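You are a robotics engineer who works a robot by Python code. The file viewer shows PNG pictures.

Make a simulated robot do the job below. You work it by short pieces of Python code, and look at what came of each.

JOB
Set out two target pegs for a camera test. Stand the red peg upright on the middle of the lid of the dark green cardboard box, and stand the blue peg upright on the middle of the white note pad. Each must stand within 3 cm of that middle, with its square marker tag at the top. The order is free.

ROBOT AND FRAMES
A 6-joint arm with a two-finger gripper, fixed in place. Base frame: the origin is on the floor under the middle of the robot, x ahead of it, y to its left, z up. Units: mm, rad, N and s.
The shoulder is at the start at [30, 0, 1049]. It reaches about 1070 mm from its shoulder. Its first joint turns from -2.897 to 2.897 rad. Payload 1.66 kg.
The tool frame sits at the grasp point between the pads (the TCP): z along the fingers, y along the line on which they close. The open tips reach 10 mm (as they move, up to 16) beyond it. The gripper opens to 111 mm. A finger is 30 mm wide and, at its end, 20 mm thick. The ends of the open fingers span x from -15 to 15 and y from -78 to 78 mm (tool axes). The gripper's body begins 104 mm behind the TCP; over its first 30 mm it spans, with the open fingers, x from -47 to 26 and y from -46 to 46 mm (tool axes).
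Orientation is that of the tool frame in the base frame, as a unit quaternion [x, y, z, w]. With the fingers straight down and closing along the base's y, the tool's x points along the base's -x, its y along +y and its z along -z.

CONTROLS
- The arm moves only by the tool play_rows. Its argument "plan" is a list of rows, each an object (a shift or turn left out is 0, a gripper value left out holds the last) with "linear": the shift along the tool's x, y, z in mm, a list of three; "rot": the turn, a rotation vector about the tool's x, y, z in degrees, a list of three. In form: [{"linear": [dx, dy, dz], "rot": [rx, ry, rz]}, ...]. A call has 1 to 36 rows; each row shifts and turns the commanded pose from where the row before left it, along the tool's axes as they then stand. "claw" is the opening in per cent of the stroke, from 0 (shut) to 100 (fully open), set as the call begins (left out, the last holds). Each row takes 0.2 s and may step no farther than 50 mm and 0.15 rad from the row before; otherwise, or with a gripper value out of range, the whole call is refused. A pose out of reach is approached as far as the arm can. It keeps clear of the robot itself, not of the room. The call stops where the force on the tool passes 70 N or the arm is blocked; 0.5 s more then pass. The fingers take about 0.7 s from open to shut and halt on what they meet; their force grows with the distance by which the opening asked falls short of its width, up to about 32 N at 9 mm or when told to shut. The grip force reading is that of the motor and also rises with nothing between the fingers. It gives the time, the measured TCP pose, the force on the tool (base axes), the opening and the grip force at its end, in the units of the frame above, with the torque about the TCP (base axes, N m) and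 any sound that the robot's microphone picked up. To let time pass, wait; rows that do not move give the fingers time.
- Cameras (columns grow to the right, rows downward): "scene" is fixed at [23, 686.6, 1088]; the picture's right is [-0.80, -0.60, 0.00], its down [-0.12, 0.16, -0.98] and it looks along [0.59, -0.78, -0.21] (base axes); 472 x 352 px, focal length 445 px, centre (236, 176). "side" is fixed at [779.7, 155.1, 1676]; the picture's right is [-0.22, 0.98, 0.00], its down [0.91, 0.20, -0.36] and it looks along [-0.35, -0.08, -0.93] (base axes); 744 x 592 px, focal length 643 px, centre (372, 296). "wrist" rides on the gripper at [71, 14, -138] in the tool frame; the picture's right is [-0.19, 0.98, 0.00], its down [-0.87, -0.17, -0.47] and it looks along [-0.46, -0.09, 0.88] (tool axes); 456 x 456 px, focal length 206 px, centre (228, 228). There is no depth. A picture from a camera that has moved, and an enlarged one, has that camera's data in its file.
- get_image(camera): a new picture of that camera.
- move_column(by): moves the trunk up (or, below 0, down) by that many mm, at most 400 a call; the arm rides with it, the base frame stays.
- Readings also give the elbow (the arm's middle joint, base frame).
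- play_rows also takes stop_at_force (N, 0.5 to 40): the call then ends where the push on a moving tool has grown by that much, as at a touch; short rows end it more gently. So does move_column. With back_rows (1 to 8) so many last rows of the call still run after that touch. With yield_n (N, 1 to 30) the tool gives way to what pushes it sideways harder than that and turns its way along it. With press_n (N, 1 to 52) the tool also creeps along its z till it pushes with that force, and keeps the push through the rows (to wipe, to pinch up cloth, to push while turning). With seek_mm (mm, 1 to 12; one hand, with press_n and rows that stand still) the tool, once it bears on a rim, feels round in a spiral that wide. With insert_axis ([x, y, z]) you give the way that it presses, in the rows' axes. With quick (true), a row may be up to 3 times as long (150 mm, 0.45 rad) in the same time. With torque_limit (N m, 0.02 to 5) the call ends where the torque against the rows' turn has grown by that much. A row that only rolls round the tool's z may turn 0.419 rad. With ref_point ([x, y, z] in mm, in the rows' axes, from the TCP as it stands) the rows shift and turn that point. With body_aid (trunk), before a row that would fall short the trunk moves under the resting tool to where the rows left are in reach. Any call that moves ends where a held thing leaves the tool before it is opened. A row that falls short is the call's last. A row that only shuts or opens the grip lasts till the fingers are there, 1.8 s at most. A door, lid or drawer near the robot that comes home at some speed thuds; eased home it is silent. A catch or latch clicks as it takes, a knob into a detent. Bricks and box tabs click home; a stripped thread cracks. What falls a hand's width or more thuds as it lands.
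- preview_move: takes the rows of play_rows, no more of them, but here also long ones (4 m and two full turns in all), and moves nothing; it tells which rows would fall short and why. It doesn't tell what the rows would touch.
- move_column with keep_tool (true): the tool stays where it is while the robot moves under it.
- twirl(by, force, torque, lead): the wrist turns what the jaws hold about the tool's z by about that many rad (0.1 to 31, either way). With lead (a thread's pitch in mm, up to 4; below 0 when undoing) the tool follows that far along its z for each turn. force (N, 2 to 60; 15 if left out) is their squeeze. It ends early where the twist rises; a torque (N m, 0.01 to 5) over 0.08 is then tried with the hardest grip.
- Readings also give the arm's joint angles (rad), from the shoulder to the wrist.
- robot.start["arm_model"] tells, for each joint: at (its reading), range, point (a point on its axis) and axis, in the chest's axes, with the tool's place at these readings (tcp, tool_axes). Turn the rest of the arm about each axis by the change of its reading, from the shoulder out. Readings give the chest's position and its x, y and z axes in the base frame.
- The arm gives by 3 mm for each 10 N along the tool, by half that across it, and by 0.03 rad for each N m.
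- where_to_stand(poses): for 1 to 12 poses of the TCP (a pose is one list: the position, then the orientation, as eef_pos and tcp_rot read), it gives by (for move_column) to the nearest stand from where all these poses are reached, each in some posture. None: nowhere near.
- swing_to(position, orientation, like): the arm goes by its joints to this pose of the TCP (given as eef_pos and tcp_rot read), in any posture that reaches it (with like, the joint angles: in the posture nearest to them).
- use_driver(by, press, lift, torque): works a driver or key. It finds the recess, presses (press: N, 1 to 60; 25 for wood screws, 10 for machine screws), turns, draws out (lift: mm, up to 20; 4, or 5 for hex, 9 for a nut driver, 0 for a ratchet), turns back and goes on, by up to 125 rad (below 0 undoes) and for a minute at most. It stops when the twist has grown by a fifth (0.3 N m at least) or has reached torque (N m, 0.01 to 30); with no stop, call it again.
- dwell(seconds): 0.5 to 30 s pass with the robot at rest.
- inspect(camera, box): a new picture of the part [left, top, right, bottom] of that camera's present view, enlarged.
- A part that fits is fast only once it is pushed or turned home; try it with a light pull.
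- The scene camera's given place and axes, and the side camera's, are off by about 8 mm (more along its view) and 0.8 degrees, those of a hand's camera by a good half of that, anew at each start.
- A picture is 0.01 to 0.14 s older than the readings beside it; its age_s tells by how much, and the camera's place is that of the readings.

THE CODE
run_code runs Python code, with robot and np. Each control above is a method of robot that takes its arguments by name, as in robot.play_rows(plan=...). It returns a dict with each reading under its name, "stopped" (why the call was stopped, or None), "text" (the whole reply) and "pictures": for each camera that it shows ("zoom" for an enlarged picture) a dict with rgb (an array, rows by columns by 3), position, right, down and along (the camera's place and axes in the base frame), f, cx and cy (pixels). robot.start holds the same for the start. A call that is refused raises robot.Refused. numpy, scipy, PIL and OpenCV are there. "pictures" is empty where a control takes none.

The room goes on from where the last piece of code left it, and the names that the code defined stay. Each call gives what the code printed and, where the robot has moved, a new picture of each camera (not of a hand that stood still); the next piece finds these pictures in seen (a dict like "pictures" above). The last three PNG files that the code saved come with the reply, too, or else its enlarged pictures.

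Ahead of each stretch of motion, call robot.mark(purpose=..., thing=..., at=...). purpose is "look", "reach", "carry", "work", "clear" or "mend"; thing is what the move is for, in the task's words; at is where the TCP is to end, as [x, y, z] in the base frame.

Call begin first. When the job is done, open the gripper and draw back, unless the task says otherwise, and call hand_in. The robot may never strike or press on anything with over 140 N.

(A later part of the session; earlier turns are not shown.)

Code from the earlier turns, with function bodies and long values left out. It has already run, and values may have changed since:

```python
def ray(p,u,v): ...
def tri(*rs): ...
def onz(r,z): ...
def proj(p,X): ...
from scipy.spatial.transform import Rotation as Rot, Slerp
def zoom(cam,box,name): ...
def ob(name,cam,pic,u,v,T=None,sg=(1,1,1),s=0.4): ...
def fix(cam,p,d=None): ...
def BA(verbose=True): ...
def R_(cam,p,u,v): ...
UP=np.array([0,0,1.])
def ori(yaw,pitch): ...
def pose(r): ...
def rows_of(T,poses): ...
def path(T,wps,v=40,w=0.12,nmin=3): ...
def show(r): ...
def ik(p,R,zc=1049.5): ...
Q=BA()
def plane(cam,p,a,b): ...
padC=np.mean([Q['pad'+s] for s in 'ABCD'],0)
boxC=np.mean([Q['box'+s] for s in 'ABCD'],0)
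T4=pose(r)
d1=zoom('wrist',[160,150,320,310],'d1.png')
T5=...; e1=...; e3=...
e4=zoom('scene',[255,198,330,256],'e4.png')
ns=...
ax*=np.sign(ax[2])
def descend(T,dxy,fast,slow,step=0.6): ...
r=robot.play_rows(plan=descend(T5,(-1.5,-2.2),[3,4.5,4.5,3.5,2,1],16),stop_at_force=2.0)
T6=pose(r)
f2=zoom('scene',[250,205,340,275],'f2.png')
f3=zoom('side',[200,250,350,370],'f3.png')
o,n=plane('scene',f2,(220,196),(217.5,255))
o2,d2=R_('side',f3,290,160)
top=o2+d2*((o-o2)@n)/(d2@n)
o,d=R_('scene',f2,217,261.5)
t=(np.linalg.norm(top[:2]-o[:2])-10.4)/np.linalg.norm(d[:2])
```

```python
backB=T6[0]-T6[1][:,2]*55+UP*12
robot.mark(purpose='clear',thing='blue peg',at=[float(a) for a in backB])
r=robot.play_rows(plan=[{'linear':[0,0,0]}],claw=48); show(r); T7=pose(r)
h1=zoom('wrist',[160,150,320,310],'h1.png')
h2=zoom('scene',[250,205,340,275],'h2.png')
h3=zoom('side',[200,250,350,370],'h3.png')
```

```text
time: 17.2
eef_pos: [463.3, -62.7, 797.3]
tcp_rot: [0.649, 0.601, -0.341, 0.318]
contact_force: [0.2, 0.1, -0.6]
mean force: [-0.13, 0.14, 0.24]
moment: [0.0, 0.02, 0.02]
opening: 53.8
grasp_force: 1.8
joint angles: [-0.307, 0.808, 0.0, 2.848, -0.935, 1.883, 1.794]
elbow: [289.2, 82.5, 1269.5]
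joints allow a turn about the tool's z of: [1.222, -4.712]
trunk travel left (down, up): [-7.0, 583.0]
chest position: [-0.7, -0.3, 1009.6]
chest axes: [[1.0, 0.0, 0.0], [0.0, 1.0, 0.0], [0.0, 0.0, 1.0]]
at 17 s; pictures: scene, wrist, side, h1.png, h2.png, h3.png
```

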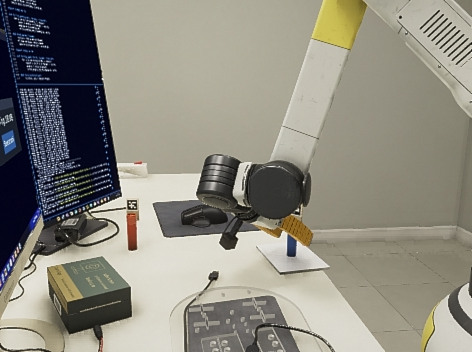

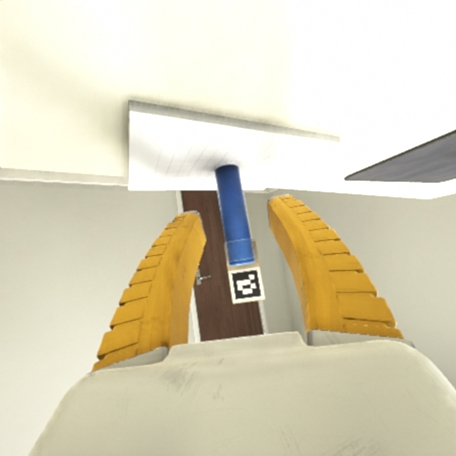

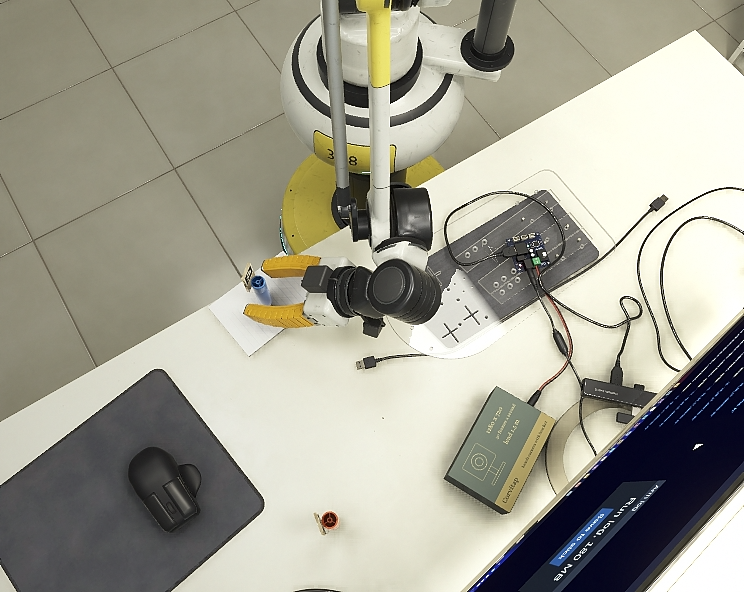

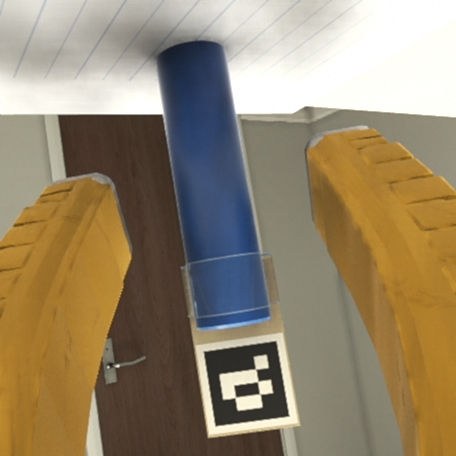

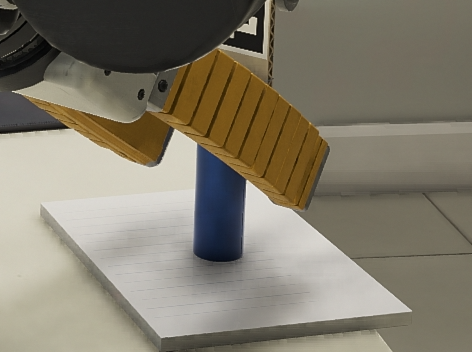

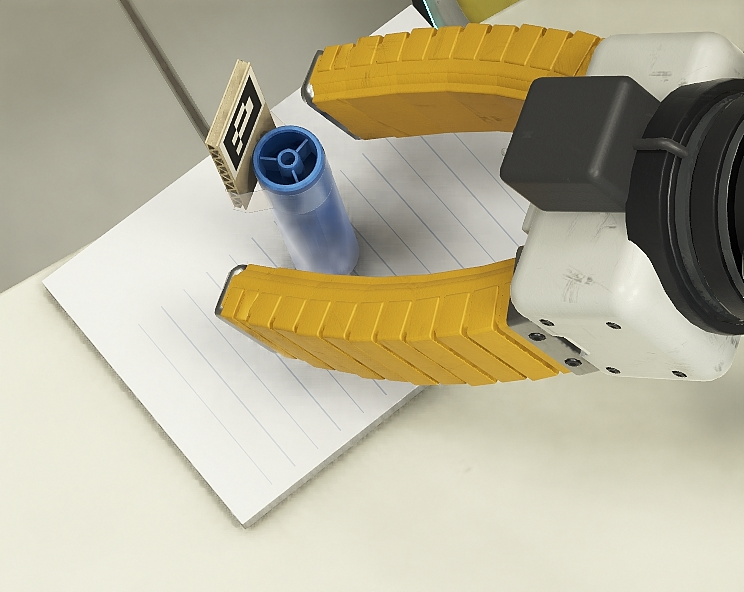

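```python
rows,ps=path(T7,[(backB,ori(-92,35.5))],v=25)
RgR=ori(-41,48); fR=np.array([np.cos(np.radians(-41)),np.sin(np.radians(-41)),0])
gR=np.array([*Q['redtop'][:2],787.])-fR*6; preR=gR-RgR[:,2]*65
rows2,ps2=path(ps[-1],[(preR,RgR)],v=45,w=0.135)
J=np.array([ik(*p,1009.6) for p in ps+ps2]);print(len(rows),len(rows2),J.max(0),J.min(0))
print('monitor gap',min((np.array([600,434])-(p-R[:,2]*250)[:2])@[.578,.816] for p,R in ps2))
pv=robot.preview_move(plan=rows+rows2); show(pv)
if 'every row' in pv['text']:
    r=robot.play_rows(plan=rows); print(r['eef_pos'],r['stopped'])
    if not r['stopped']:
        robot.mark(purpose='reach',thing='red peg',at=[float(a) for a in gR])
        rows2,ps2=path(pose(r),[(preR,RgR)],v=45,w=0.135)
        r=robot.play_rows(plan=rows2); show(r); T8=pose(r); print(preR)
        i1=zoom('wrist',[160,150,320,310],'i1.png')
        i2=zoom('scene',[95,170,205,260],'i2.png')
        i3=zoom('side',[290,440,420,550],'i3.png')
```

```text
4 9 [-0.323  0.816  2.826 -0.683  1.918  1.832] [-0.442  0.684  2.359 -0.93   1.281  1.234]
monitor gap 154.45176855460974
every row is in reach
[465.8, -17.1, 838.1] None
time: 20.8
eef_pos: [722.5, 143.1, 835.8]
tcp_rot: [0.324, 0.875, -0.127, 0.337]
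contact_force: [1.4, 0.8, 0.6]
moment: [0.0, 0.02, -0.02]
opening: 53.8
grasp_force: 1.7
joint angles: [-0.421, 0.824, 0.0, 2.353, -0.689, 1.285, 1.234]
elbow: [283.0, 114.0, 1265.3]
joints allow a turn about the tool's z of: [1.745, -4.189]
trunk travel left (down, up): [-7.0, 583.0]
chest position: [-0.7, -0.4, 1009.6]
chest axes: [[1.0, 0.0, 0.0001], [0.0, 1.0, 0.0001], [-0.0001, -0.0001, 1.0]]
[720.612 138.967 835.304]
at 21 s; pictures: scene, wrist, side, i1.png, i2.png, i3.png
```

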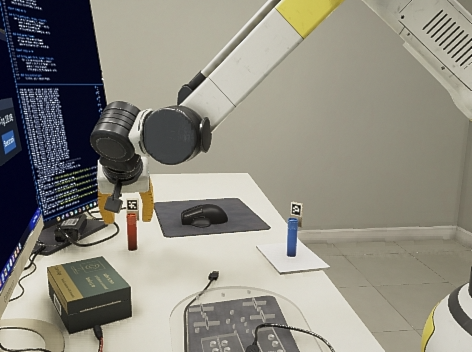

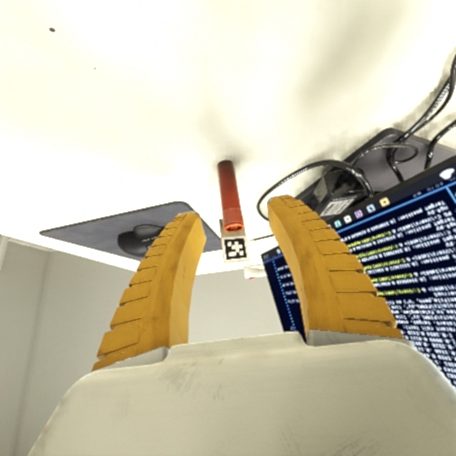

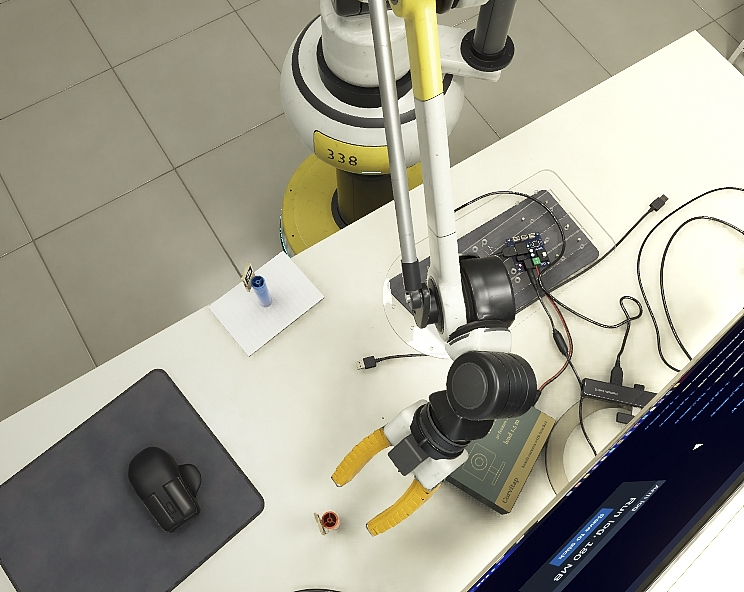

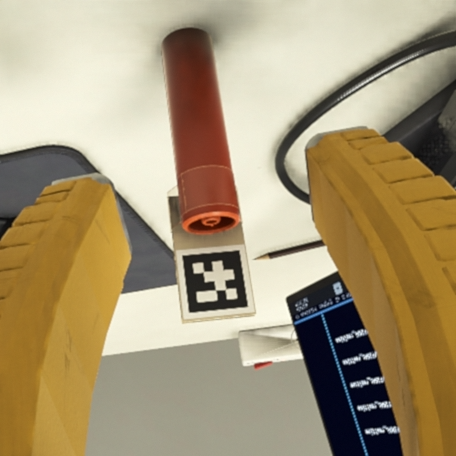

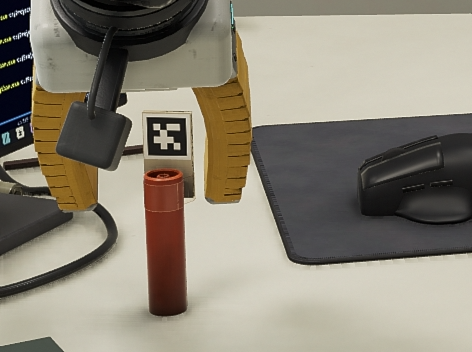

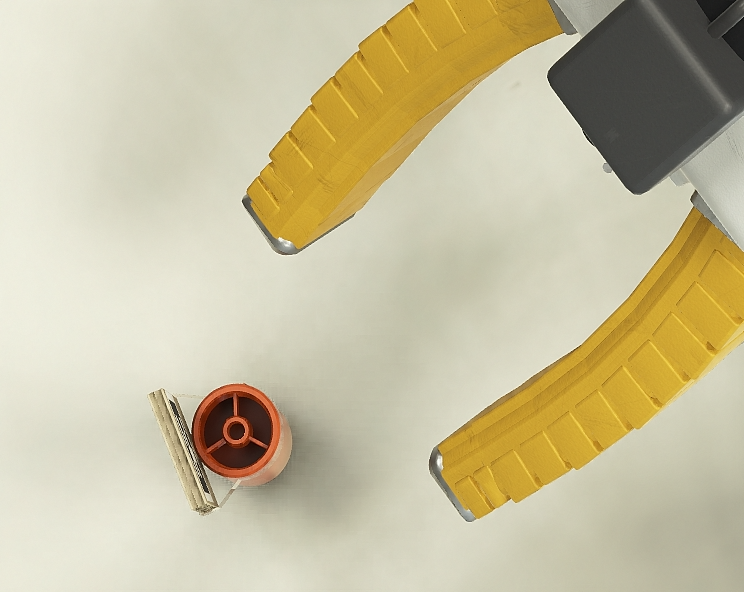

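```python
print('by reading',T8[1].T@(Q['redtop']-T8[0]))
X=onz(R_('wrist',i1,211,220),819.8); o,d=R_('wrist',i1,211,220); X=o+d*np.linalg.norm(Q['redtop']-o); print('by wrist',T8[1].T@(X-T8[0]))
o,d=R_('wrist',d1,212,185); print('held blue axis by wrist',T4[1].T@(o+d*167-T4[0]))
c=T8[0]+T8[1]@np.array([-14,0,13]); m=(onz(R_('side',i3,285,247),c[2])+onz(R_('side',i3,438,460),c[2]))/2
print('by side',T8[1].T@(Q['redtop']-(T8[0]+m-c)),m-c)
c=T8[0]+T8[1]@np.array([14,0,13]); rr=[R_('scene',i2,*uv) for uv in [(95,208),(208,201)]]; m=np.mean([o+d*np.linalg.norm(c-o) for o,d in rr],0)
print('by scene',T8[1].T@(Q['redtop']-(T8[0]+m-c)),m-c)
```

```text
by reading [-26.803  -4.541  46.001]
by wrist [-25.068  -6.056  46.823]
held blue axis by wrist [ 4.537 -0.218  8.157]
by side [-28.27   -4.362  47.331] [-1.617  1.156  0.   ]
by scene [-25.328  -4.346  47.368] [ 0.011 -0.255  2.003]
at 21 s; pictures: none, as the robot has not moved
```

```python
rows,ps=path(T8,[(gR,RgR)],v=14)
r=robot.play_rows(plan=rows,stop_at_force=4); show(r); T9=pose(r); print(gR,T9[1].T@(Q['redtop']-T9[0]))
j1=zoom('wrist',[160,150,320,310],'j1.png')
j2=zoom('scene',[90,190,180,260],'j2.png')
j3=zoom('side',[280,460,410,560],'j3.png')
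```

```text
time: 23.9
eef_pos: [751.7, 107.2, 787.1]
tcp_rot: [0.324, 0.875, -0.126, 0.338]
contact_force: [-0.4, -0.1, -0.5]
moment: [-0.01, -0.02, 0.0]
opening: 53.8
grasp_force: 1.6
joint angles: [-0.349, 0.939, 0.0, 2.41, -0.67, 1.237, 1.176]
elbow: [313.3, 103.6, 1231.8]
joints allow a turn about the tool's z of: [1.745, -4.189]
trunk travel left (down, up): [-7.0, 583.0]
chest position: [-0.6, -0.4, 1009.6]
chest axes: [[1.0, 0.0, -0.0001], [0.0, 1.0, 0.0001], [0.0001, -0.0001, 1.0]]
[753.437 110.433 787.   ] [-25.823   3.501 -20.66 ]
at 24 s; pictures: scene, wrist, side, j1.png, j2.png, j3.png
```

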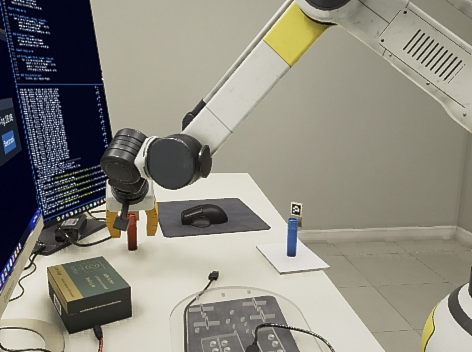

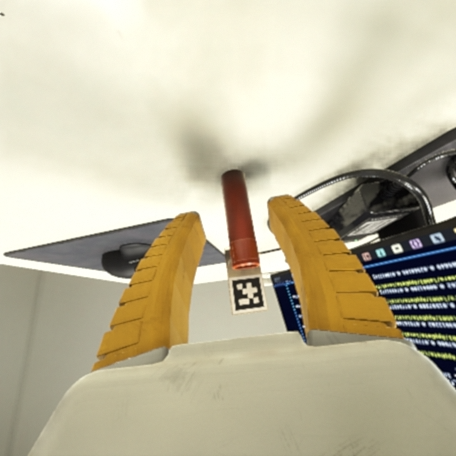

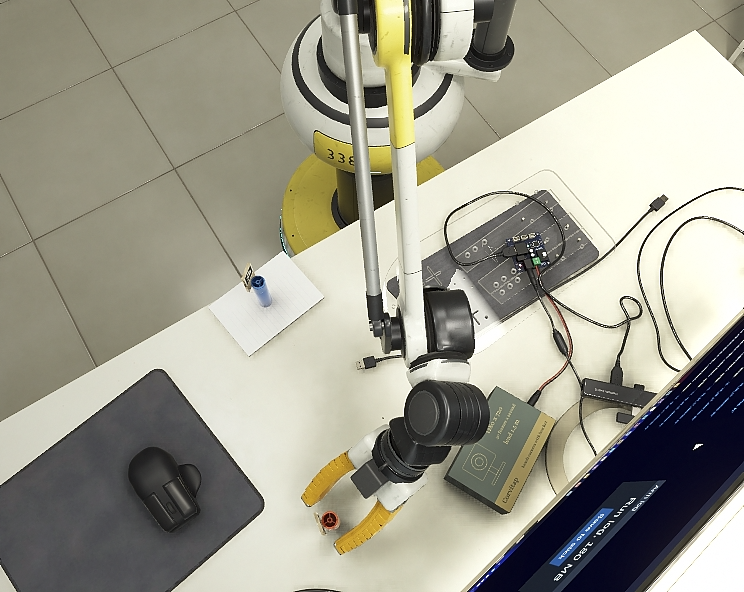

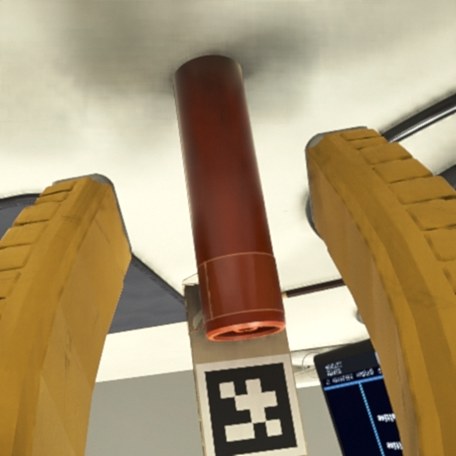

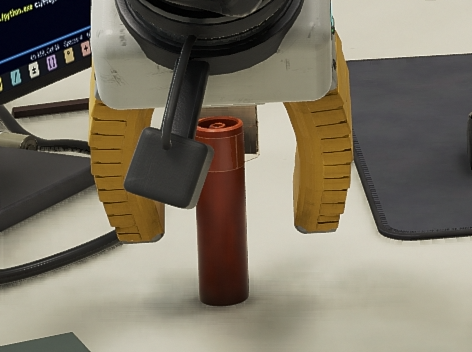

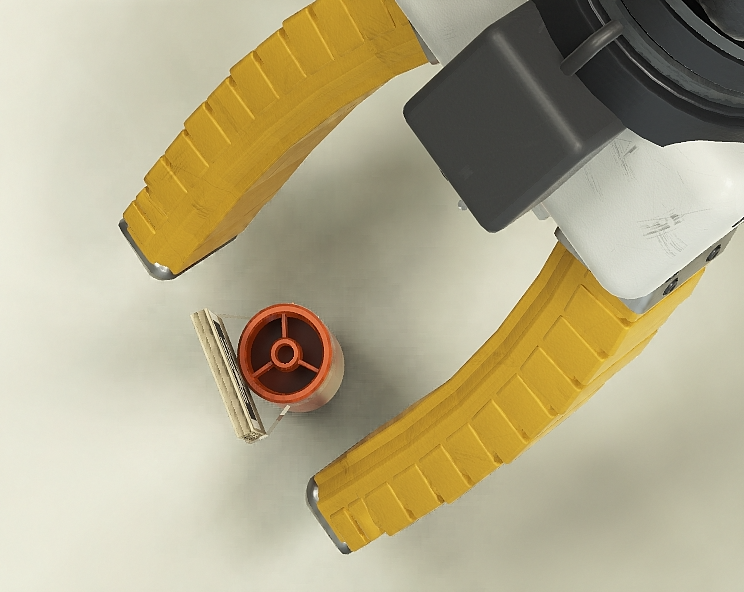

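```python
r=robot.play_rows(plan=[{'linear':[0,2.4,0]},{'linear':[0,0,0]},{'linear':[0,0,0]},{'linear':[0,0,0]}],claw=12); show(r); T10=pose(r); print(T10[1].T@(Q['redtop']-T10[0]))
k1=zoom('wrist',[160,150,320,310],'k1.png')
k2=zoom('scene',[90,190,180,260],'k2.png')
k3=zoom('side',[280,460,410,560],'k3.png')
```

```text
time: 25.4
eef_pos: [752.6, 110.8, 788.8]
tcp_rot: [0.324, 0.874, -0.126, 0.339]
contact_force: [0.2, -0.4, 0.0]
mean force: [-0.15, -0.37, 0.25]
moment: [0.04, -0.01, 0.02]
opening: 18.5
grasp_force: 12.5
joint angles: [-0.354, 0.944, 0.0, 2.405, -0.672, 1.239, 1.18]
elbow: [315.5, 104.1, 1228.3]
joints allow a turn about the tool's z of: [1.745, -4.189]
trunk travel left (down, up): [-7.0, 583.0]
chest position: [-0.7, -0.3, 1009.6]
chest axes: [[1.0, 0.0, 0.0], [0.0, 1.0, 0.0], [0.0, 0.0, 1.0]]
[-25.951   0.217 -18.216]
at 25 s; pictures: scene, wrist, side, k1.png, k2.png, k3.png
```

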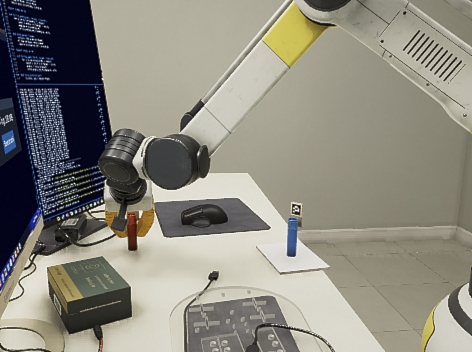

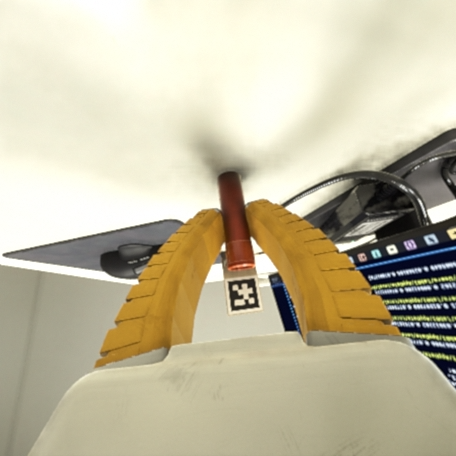

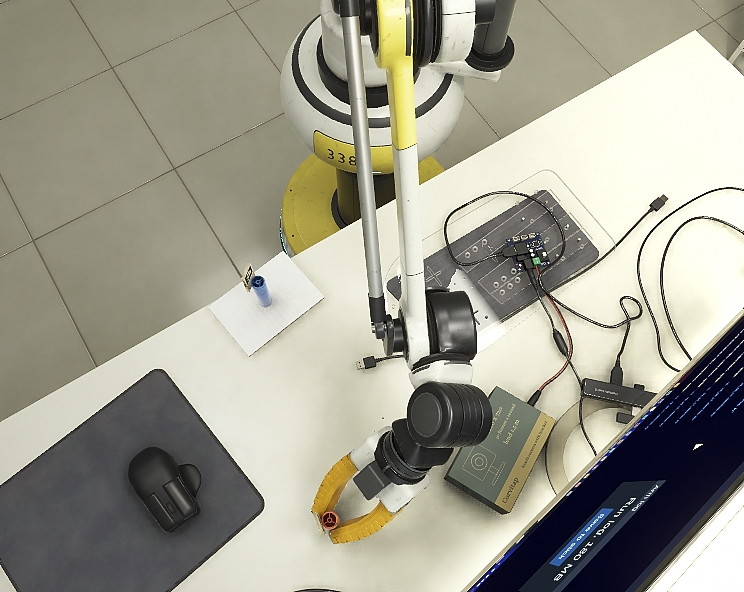

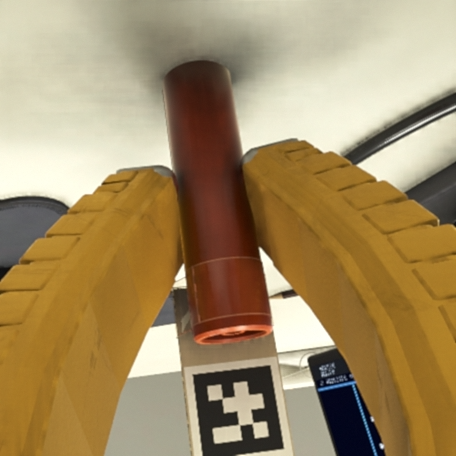

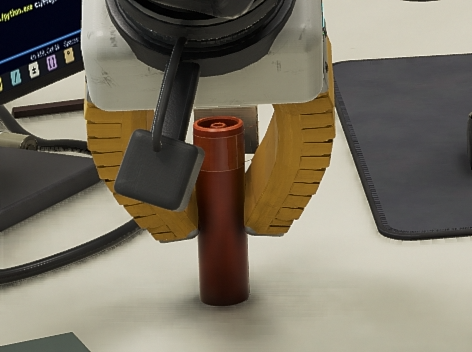

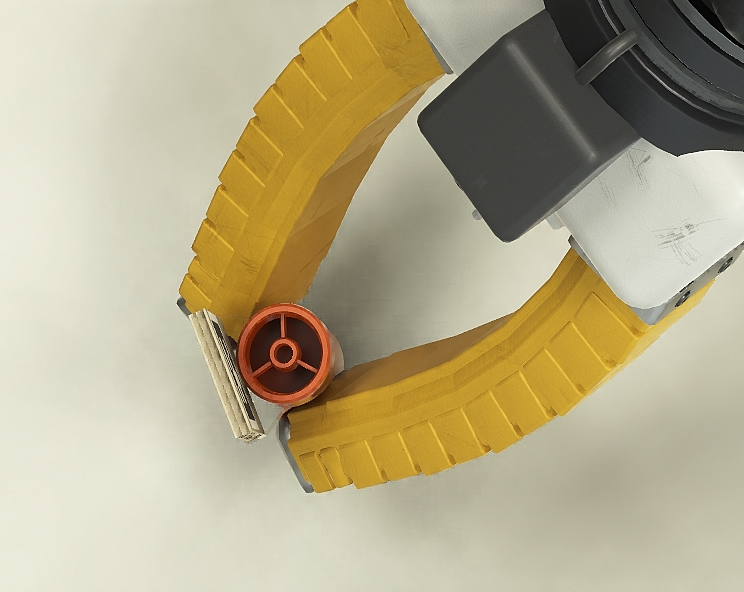

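```python
foot_t=T10[1].T@(np.array([*Q['redtop'][:2],741.2])-T10[0])
Rz=lambda a:Rot.from_euler('z',a,degrees=True).as_matrix()
RpR=Rz(27)@T10[1]; plR=boxC-RpR@foot_t
mid=T10[0]+(plR-T10[0])*.5; mid[2]=plR[2]+40
rows,ps=path(T10,[(T10[0]+[-3,4,35],Rz(1)@T10[1]),(mid,Rz(15)@T10[1]),(plR+UP*22,RpR)],v=35)
J=np.array([ik(*p,1009.6) for p in ps]);print(len(rows),boxC,plR,J.max(0),J.min(0))
print('monitor gap',min((np.array([600,434])-(p-R[:,2]*250)[:2])@[.578,.816] for p,R in ps))
pv=robot.preview_move(plan=rows); show(pv)
if 'every row' in pv['text']:
    robot.mark(purpose='carry',thing='red peg',at=[float(a) for a in plR])
    r=robot.play_rows(plan=rows); show(r); T11=pose(r)
    l1=zoom('wrist',[160,150,320,310],'l1.png')
    l2=zoom('scene',[20,190,180,320],'l2.png')
    l3=zoom('side',[430,375,580,525],'l3.png')
```

```text
14 [614.748 314.121 791.046] [608.013 315.52  838.646] [-0.355  0.932  2.444 -0.639  1.237  1.181] [-0.709  0.627  2.336 -0.674  1.167  1.083]
monitor gap 154.06776889727624
every row is in reach
time: 28.6
eef_pos: [610.0, 315.3, 862.8]
tcp_rot: [0.113, 0.927, -0.041, 0.356]
contact_force: [0.3, -0.3, -0.1]
moment: [-0.01, 0.0, 0.02]
opening: 18.5
grasp_force: 12.2
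joint angles: [-0.703, 0.635, 0.0, 2.433, -0.63, 1.166, 1.08]
elbow: [198.8, 144.0, 1310.3]
joints allow a turn about the tool's z of: [1.92, -4.014]
trunk travel left (down, up): [-7.0, 583.0]
chest position: [-0.7, -0.3, 1009.6]
chest axes: [[1.0, 0.0, 0.0], [0.0, 1.0, 0.0], [0.0, 0.0, 1.0]]
at 29 s; pictures: scene, wrist, side, l1.png, l2.png, l3.png
```

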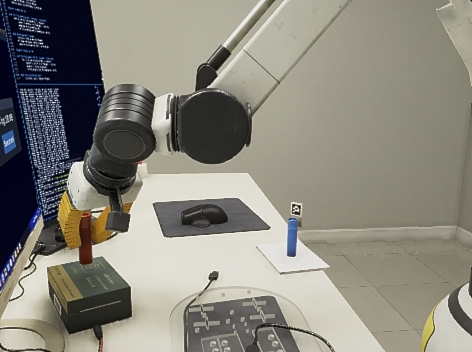

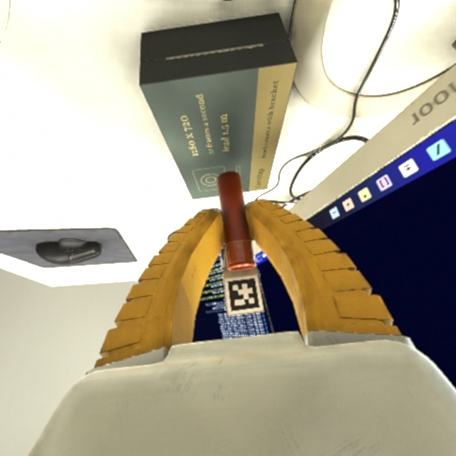

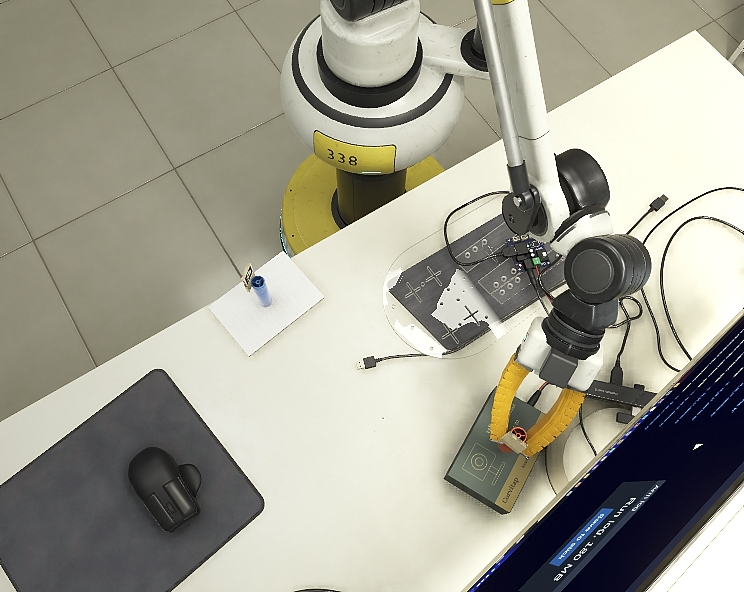

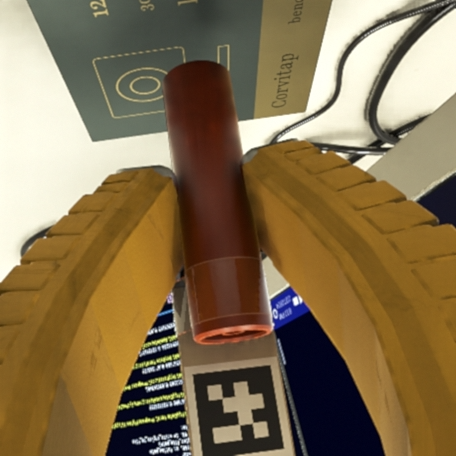

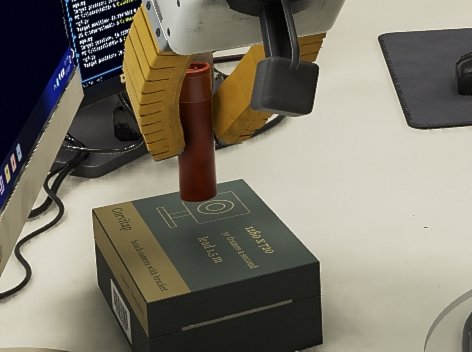

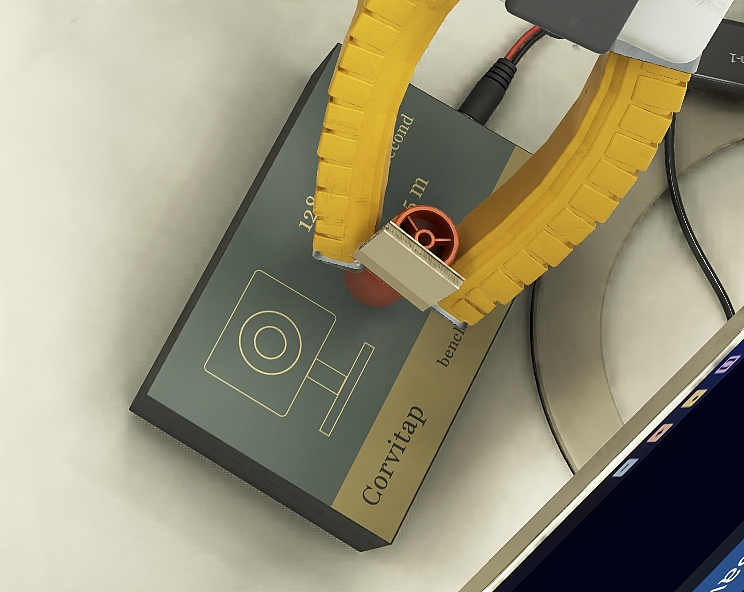

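```python
top,e=tri(R_('side',l3,426,238),R_('scene',l2,194,67));foot,e2_=tri(R_('side',l3,375,277),R_('scene',l2,198.5,193));ax=top-foot
print(top,foot,e,e2_,np.degrees(ax[:2]/ax[2]),T11[0]+T11[1]@foot_t,boxC)
if np.abs(np.degrees(ax[:2]/ax[2])).max()<2.5 and 20.5<foot[2]-boxC[2]<28:
    r=robot.play_rows(plan=descend(T11,(boxC-foot)[:2]*0.7,[3,4.5,4.5,3.5,2,1],18),stop_at_force=2.0); show(r); T12=pose(r)
    m1=zoom('wrist',[160,150,320,310],'m1.png')
    m2=zoom('scene',[20,190,180,320],'m2.png')
    m3=zoom('side',[430,375,580,525],'m3.png')
```

```text
[614.655 312.734 893.59 ] [615.768 313.168 816.184] [0.6, 0.6] [0.0, 0.0] [-0.824 -0.322] [616.445 314.205 815.152] [614.748 314.121 791.046]
time: 32.2
eef_pos: [609.0, 315.3, 838.8]
tcp_rot: [0.113, 0.927, -0.041, 0.356]
contact_force: [0.0, 0.1, -0.8]
moment: [0.01, 0.0, 0.0]
opening: 18.5
grasp_force: 13.0
joint angles: [-0.705, 0.684, 0.0, 2.489, -0.628, 1.168, 1.082]
elbow: [208.5, 155.6, 1300.8]
joints allow a turn about the tool's z of: [1.92, -4.014]
trunk travel left (down, up): [-7.0, 583.0]
chest position: [-0.7, -0.3, 1009.6]
chest axes: [[1.0, 0.0, 0.0], [0.0, 1.0, 0.0], [0.0, 0.0, 1.0]]
stopped in row 16: the force on the tool changed by as much as was asked; the commanded pose now lies on the row's line, as far along as the tool got
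at 32 s; pictures: scene, wrist, side, m1.png, m2.png, m3.png
```

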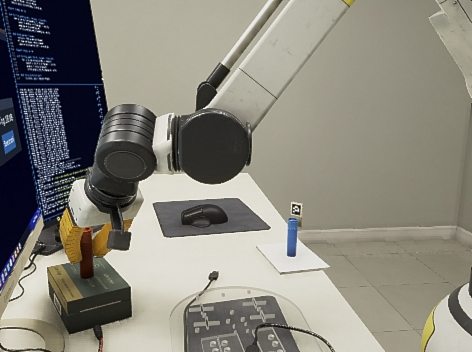

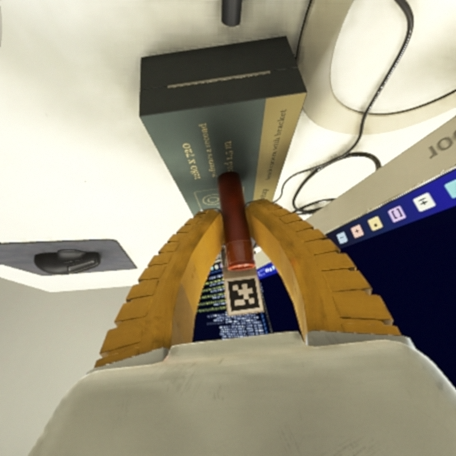

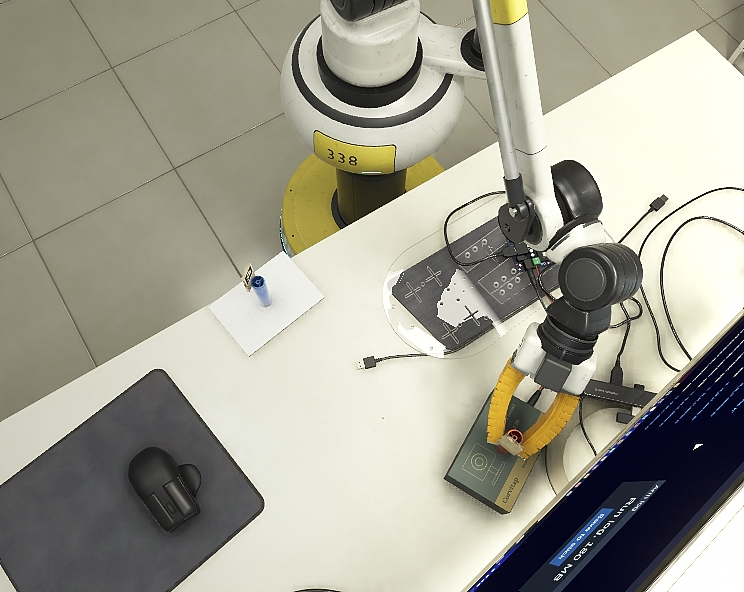

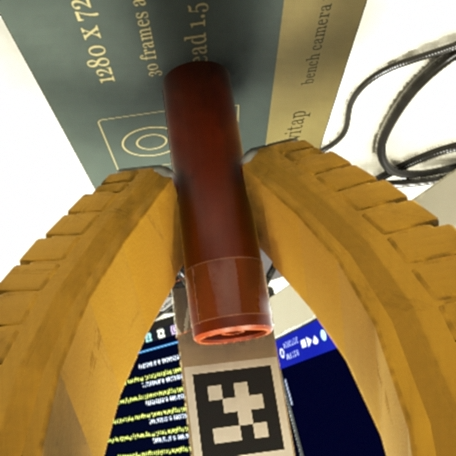

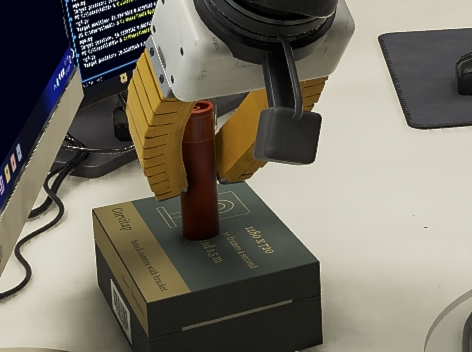

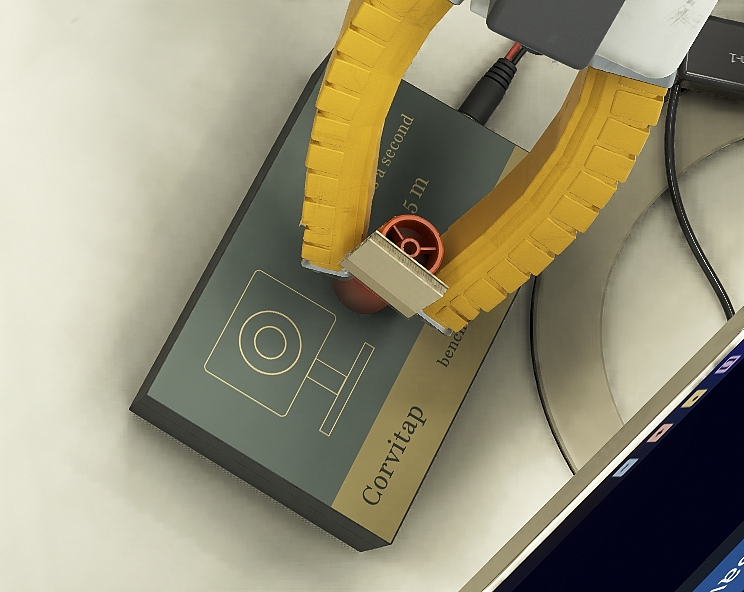

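```python
endP=T12[0]-T12[1][:,2]*170+np.array([0,-35,0])
rows,ps=path(T12,[(T12[0]-T12[1][:,2]*45,T12[1]),(T12[0]-T12[1][:,2]*85,T12[1]),(endP,T12[1])],v=30)
pv=robot.preview_move(plan=rows); show(pv)
if 'every row' in pv['text']:
    robot.mark(purpose='clear',thing='red peg',at=[float(a) for a in endP])
    r=robot.play_rows(plan=[{'linear':[0,0,0]}],claw=65); print(r['opening'],r['stopped'])
    if r['opening']>60:
        r=robot.play_rows(plan=rows); show(r)
    n1=zoom('scene',[30,170,340,345],'n1.png')
    n2=zoom('side',[430,375,580,525],'n2.png')
    n3=zoom('side',[195,240,340,365],'n3.png')
```

```text
every row is in reach
72.5 None
time: 35.3
eef_pos: [496.9, 305.3, 964.9]
tcp_rot: [0.112, 0.927, -0.04, 0.356]
contact_force: [-0.1, 0.2, -0.5]
moment: [-0.02, 0.02, 0.01]
opening: 72.5
grasp_force: 1.1
joint angles: [-0.846, 0.253, 0.0, 2.264, -0.67, 1.251, 1.201]
elbow: [90.6, 72.0, 1372.9]
joints allow a turn about the tool's z of: [1.745, -4.189]
trunk travel left (down, up): [-7.0, 583.0]
chest position: [-0.8, -0.4, 1009.6]
chest axes: [[1.0, 0.0, 0.0001], [0.0, 1.0, 0.0001], [-0.0001, -0.0001, 1.0]]
at 35 s; pictures: scene, wrist, side, n1.png, n2.png, n3.png
```

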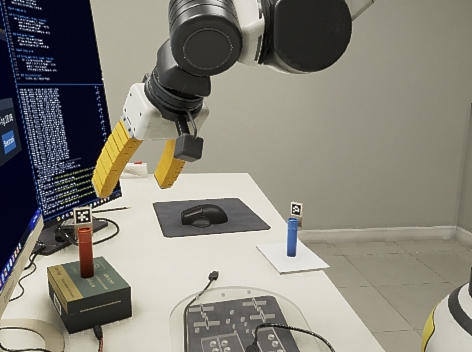

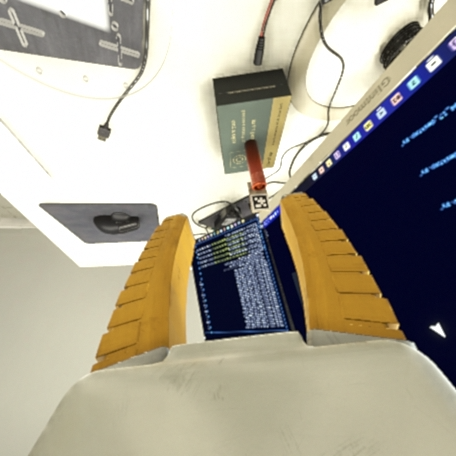

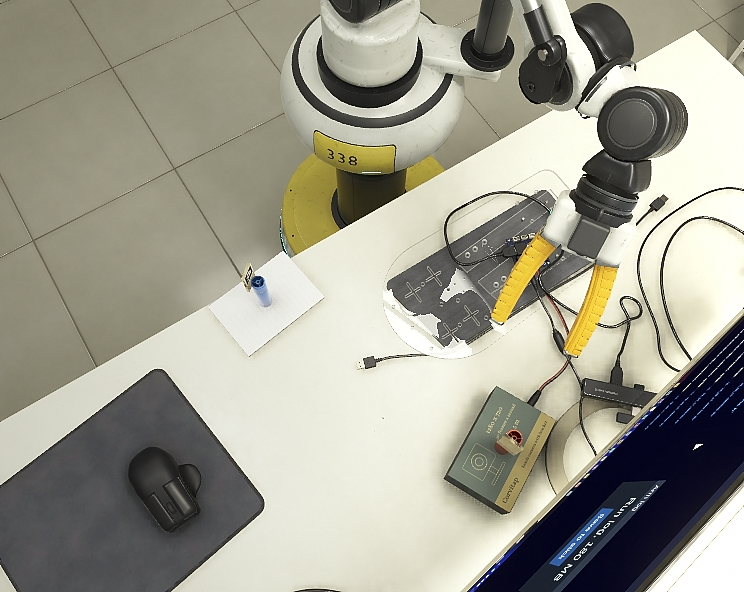

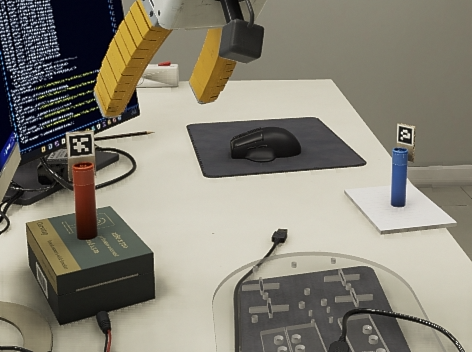

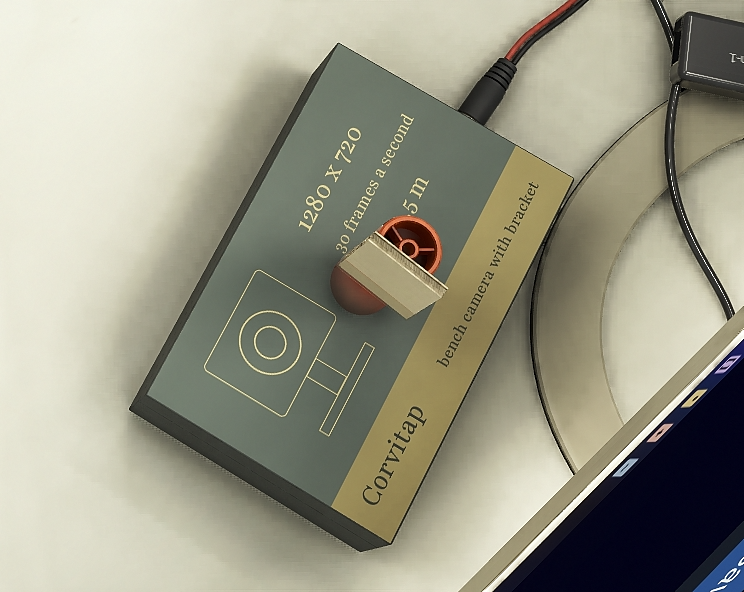

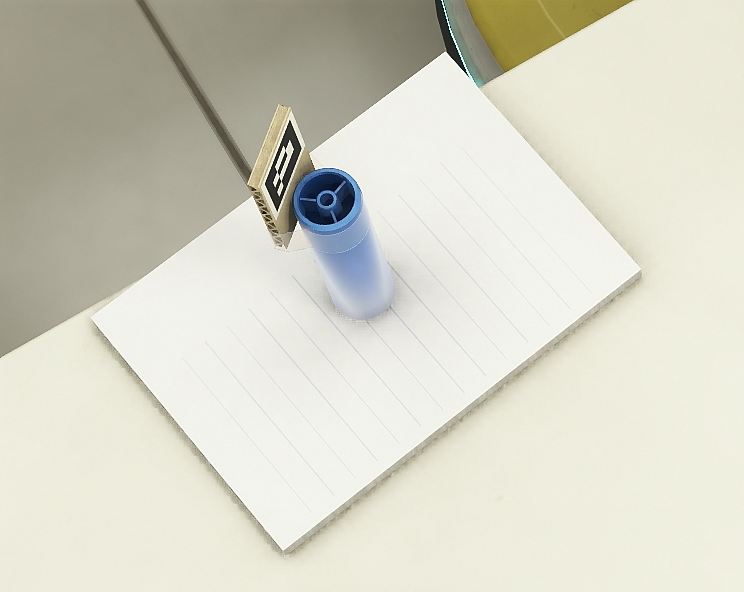

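```python
for n,a,b,c in [('red',(n2,409,248),(n1,83,167),boxC),('blue',(n3,328,201),(n1,400,151),padC)]:
    X,e=tri(R_('side',*a),R_('scene',*b));print(n,'tube top minus middle',(X-c).round(1),e)
print(onz(R_('side',n2,361,285),boxC[2])-boxC,onz(R_('side',n3,362,291),padC[2])-padC)
```

```text
red tube top minus middle [-0.5 -0.5 77.1] [0.3, 0.3]
blue tube top minus middle [-0.7 -0.7 77.8] [0.0, 0.0]
[ 0.126 -0.833  0.   ] [-0.488 -1.61   0.   ]
at 35 s; pictures: none, as the robot has not moved
```

Request:
hand_in()

```text
Handed in.
```

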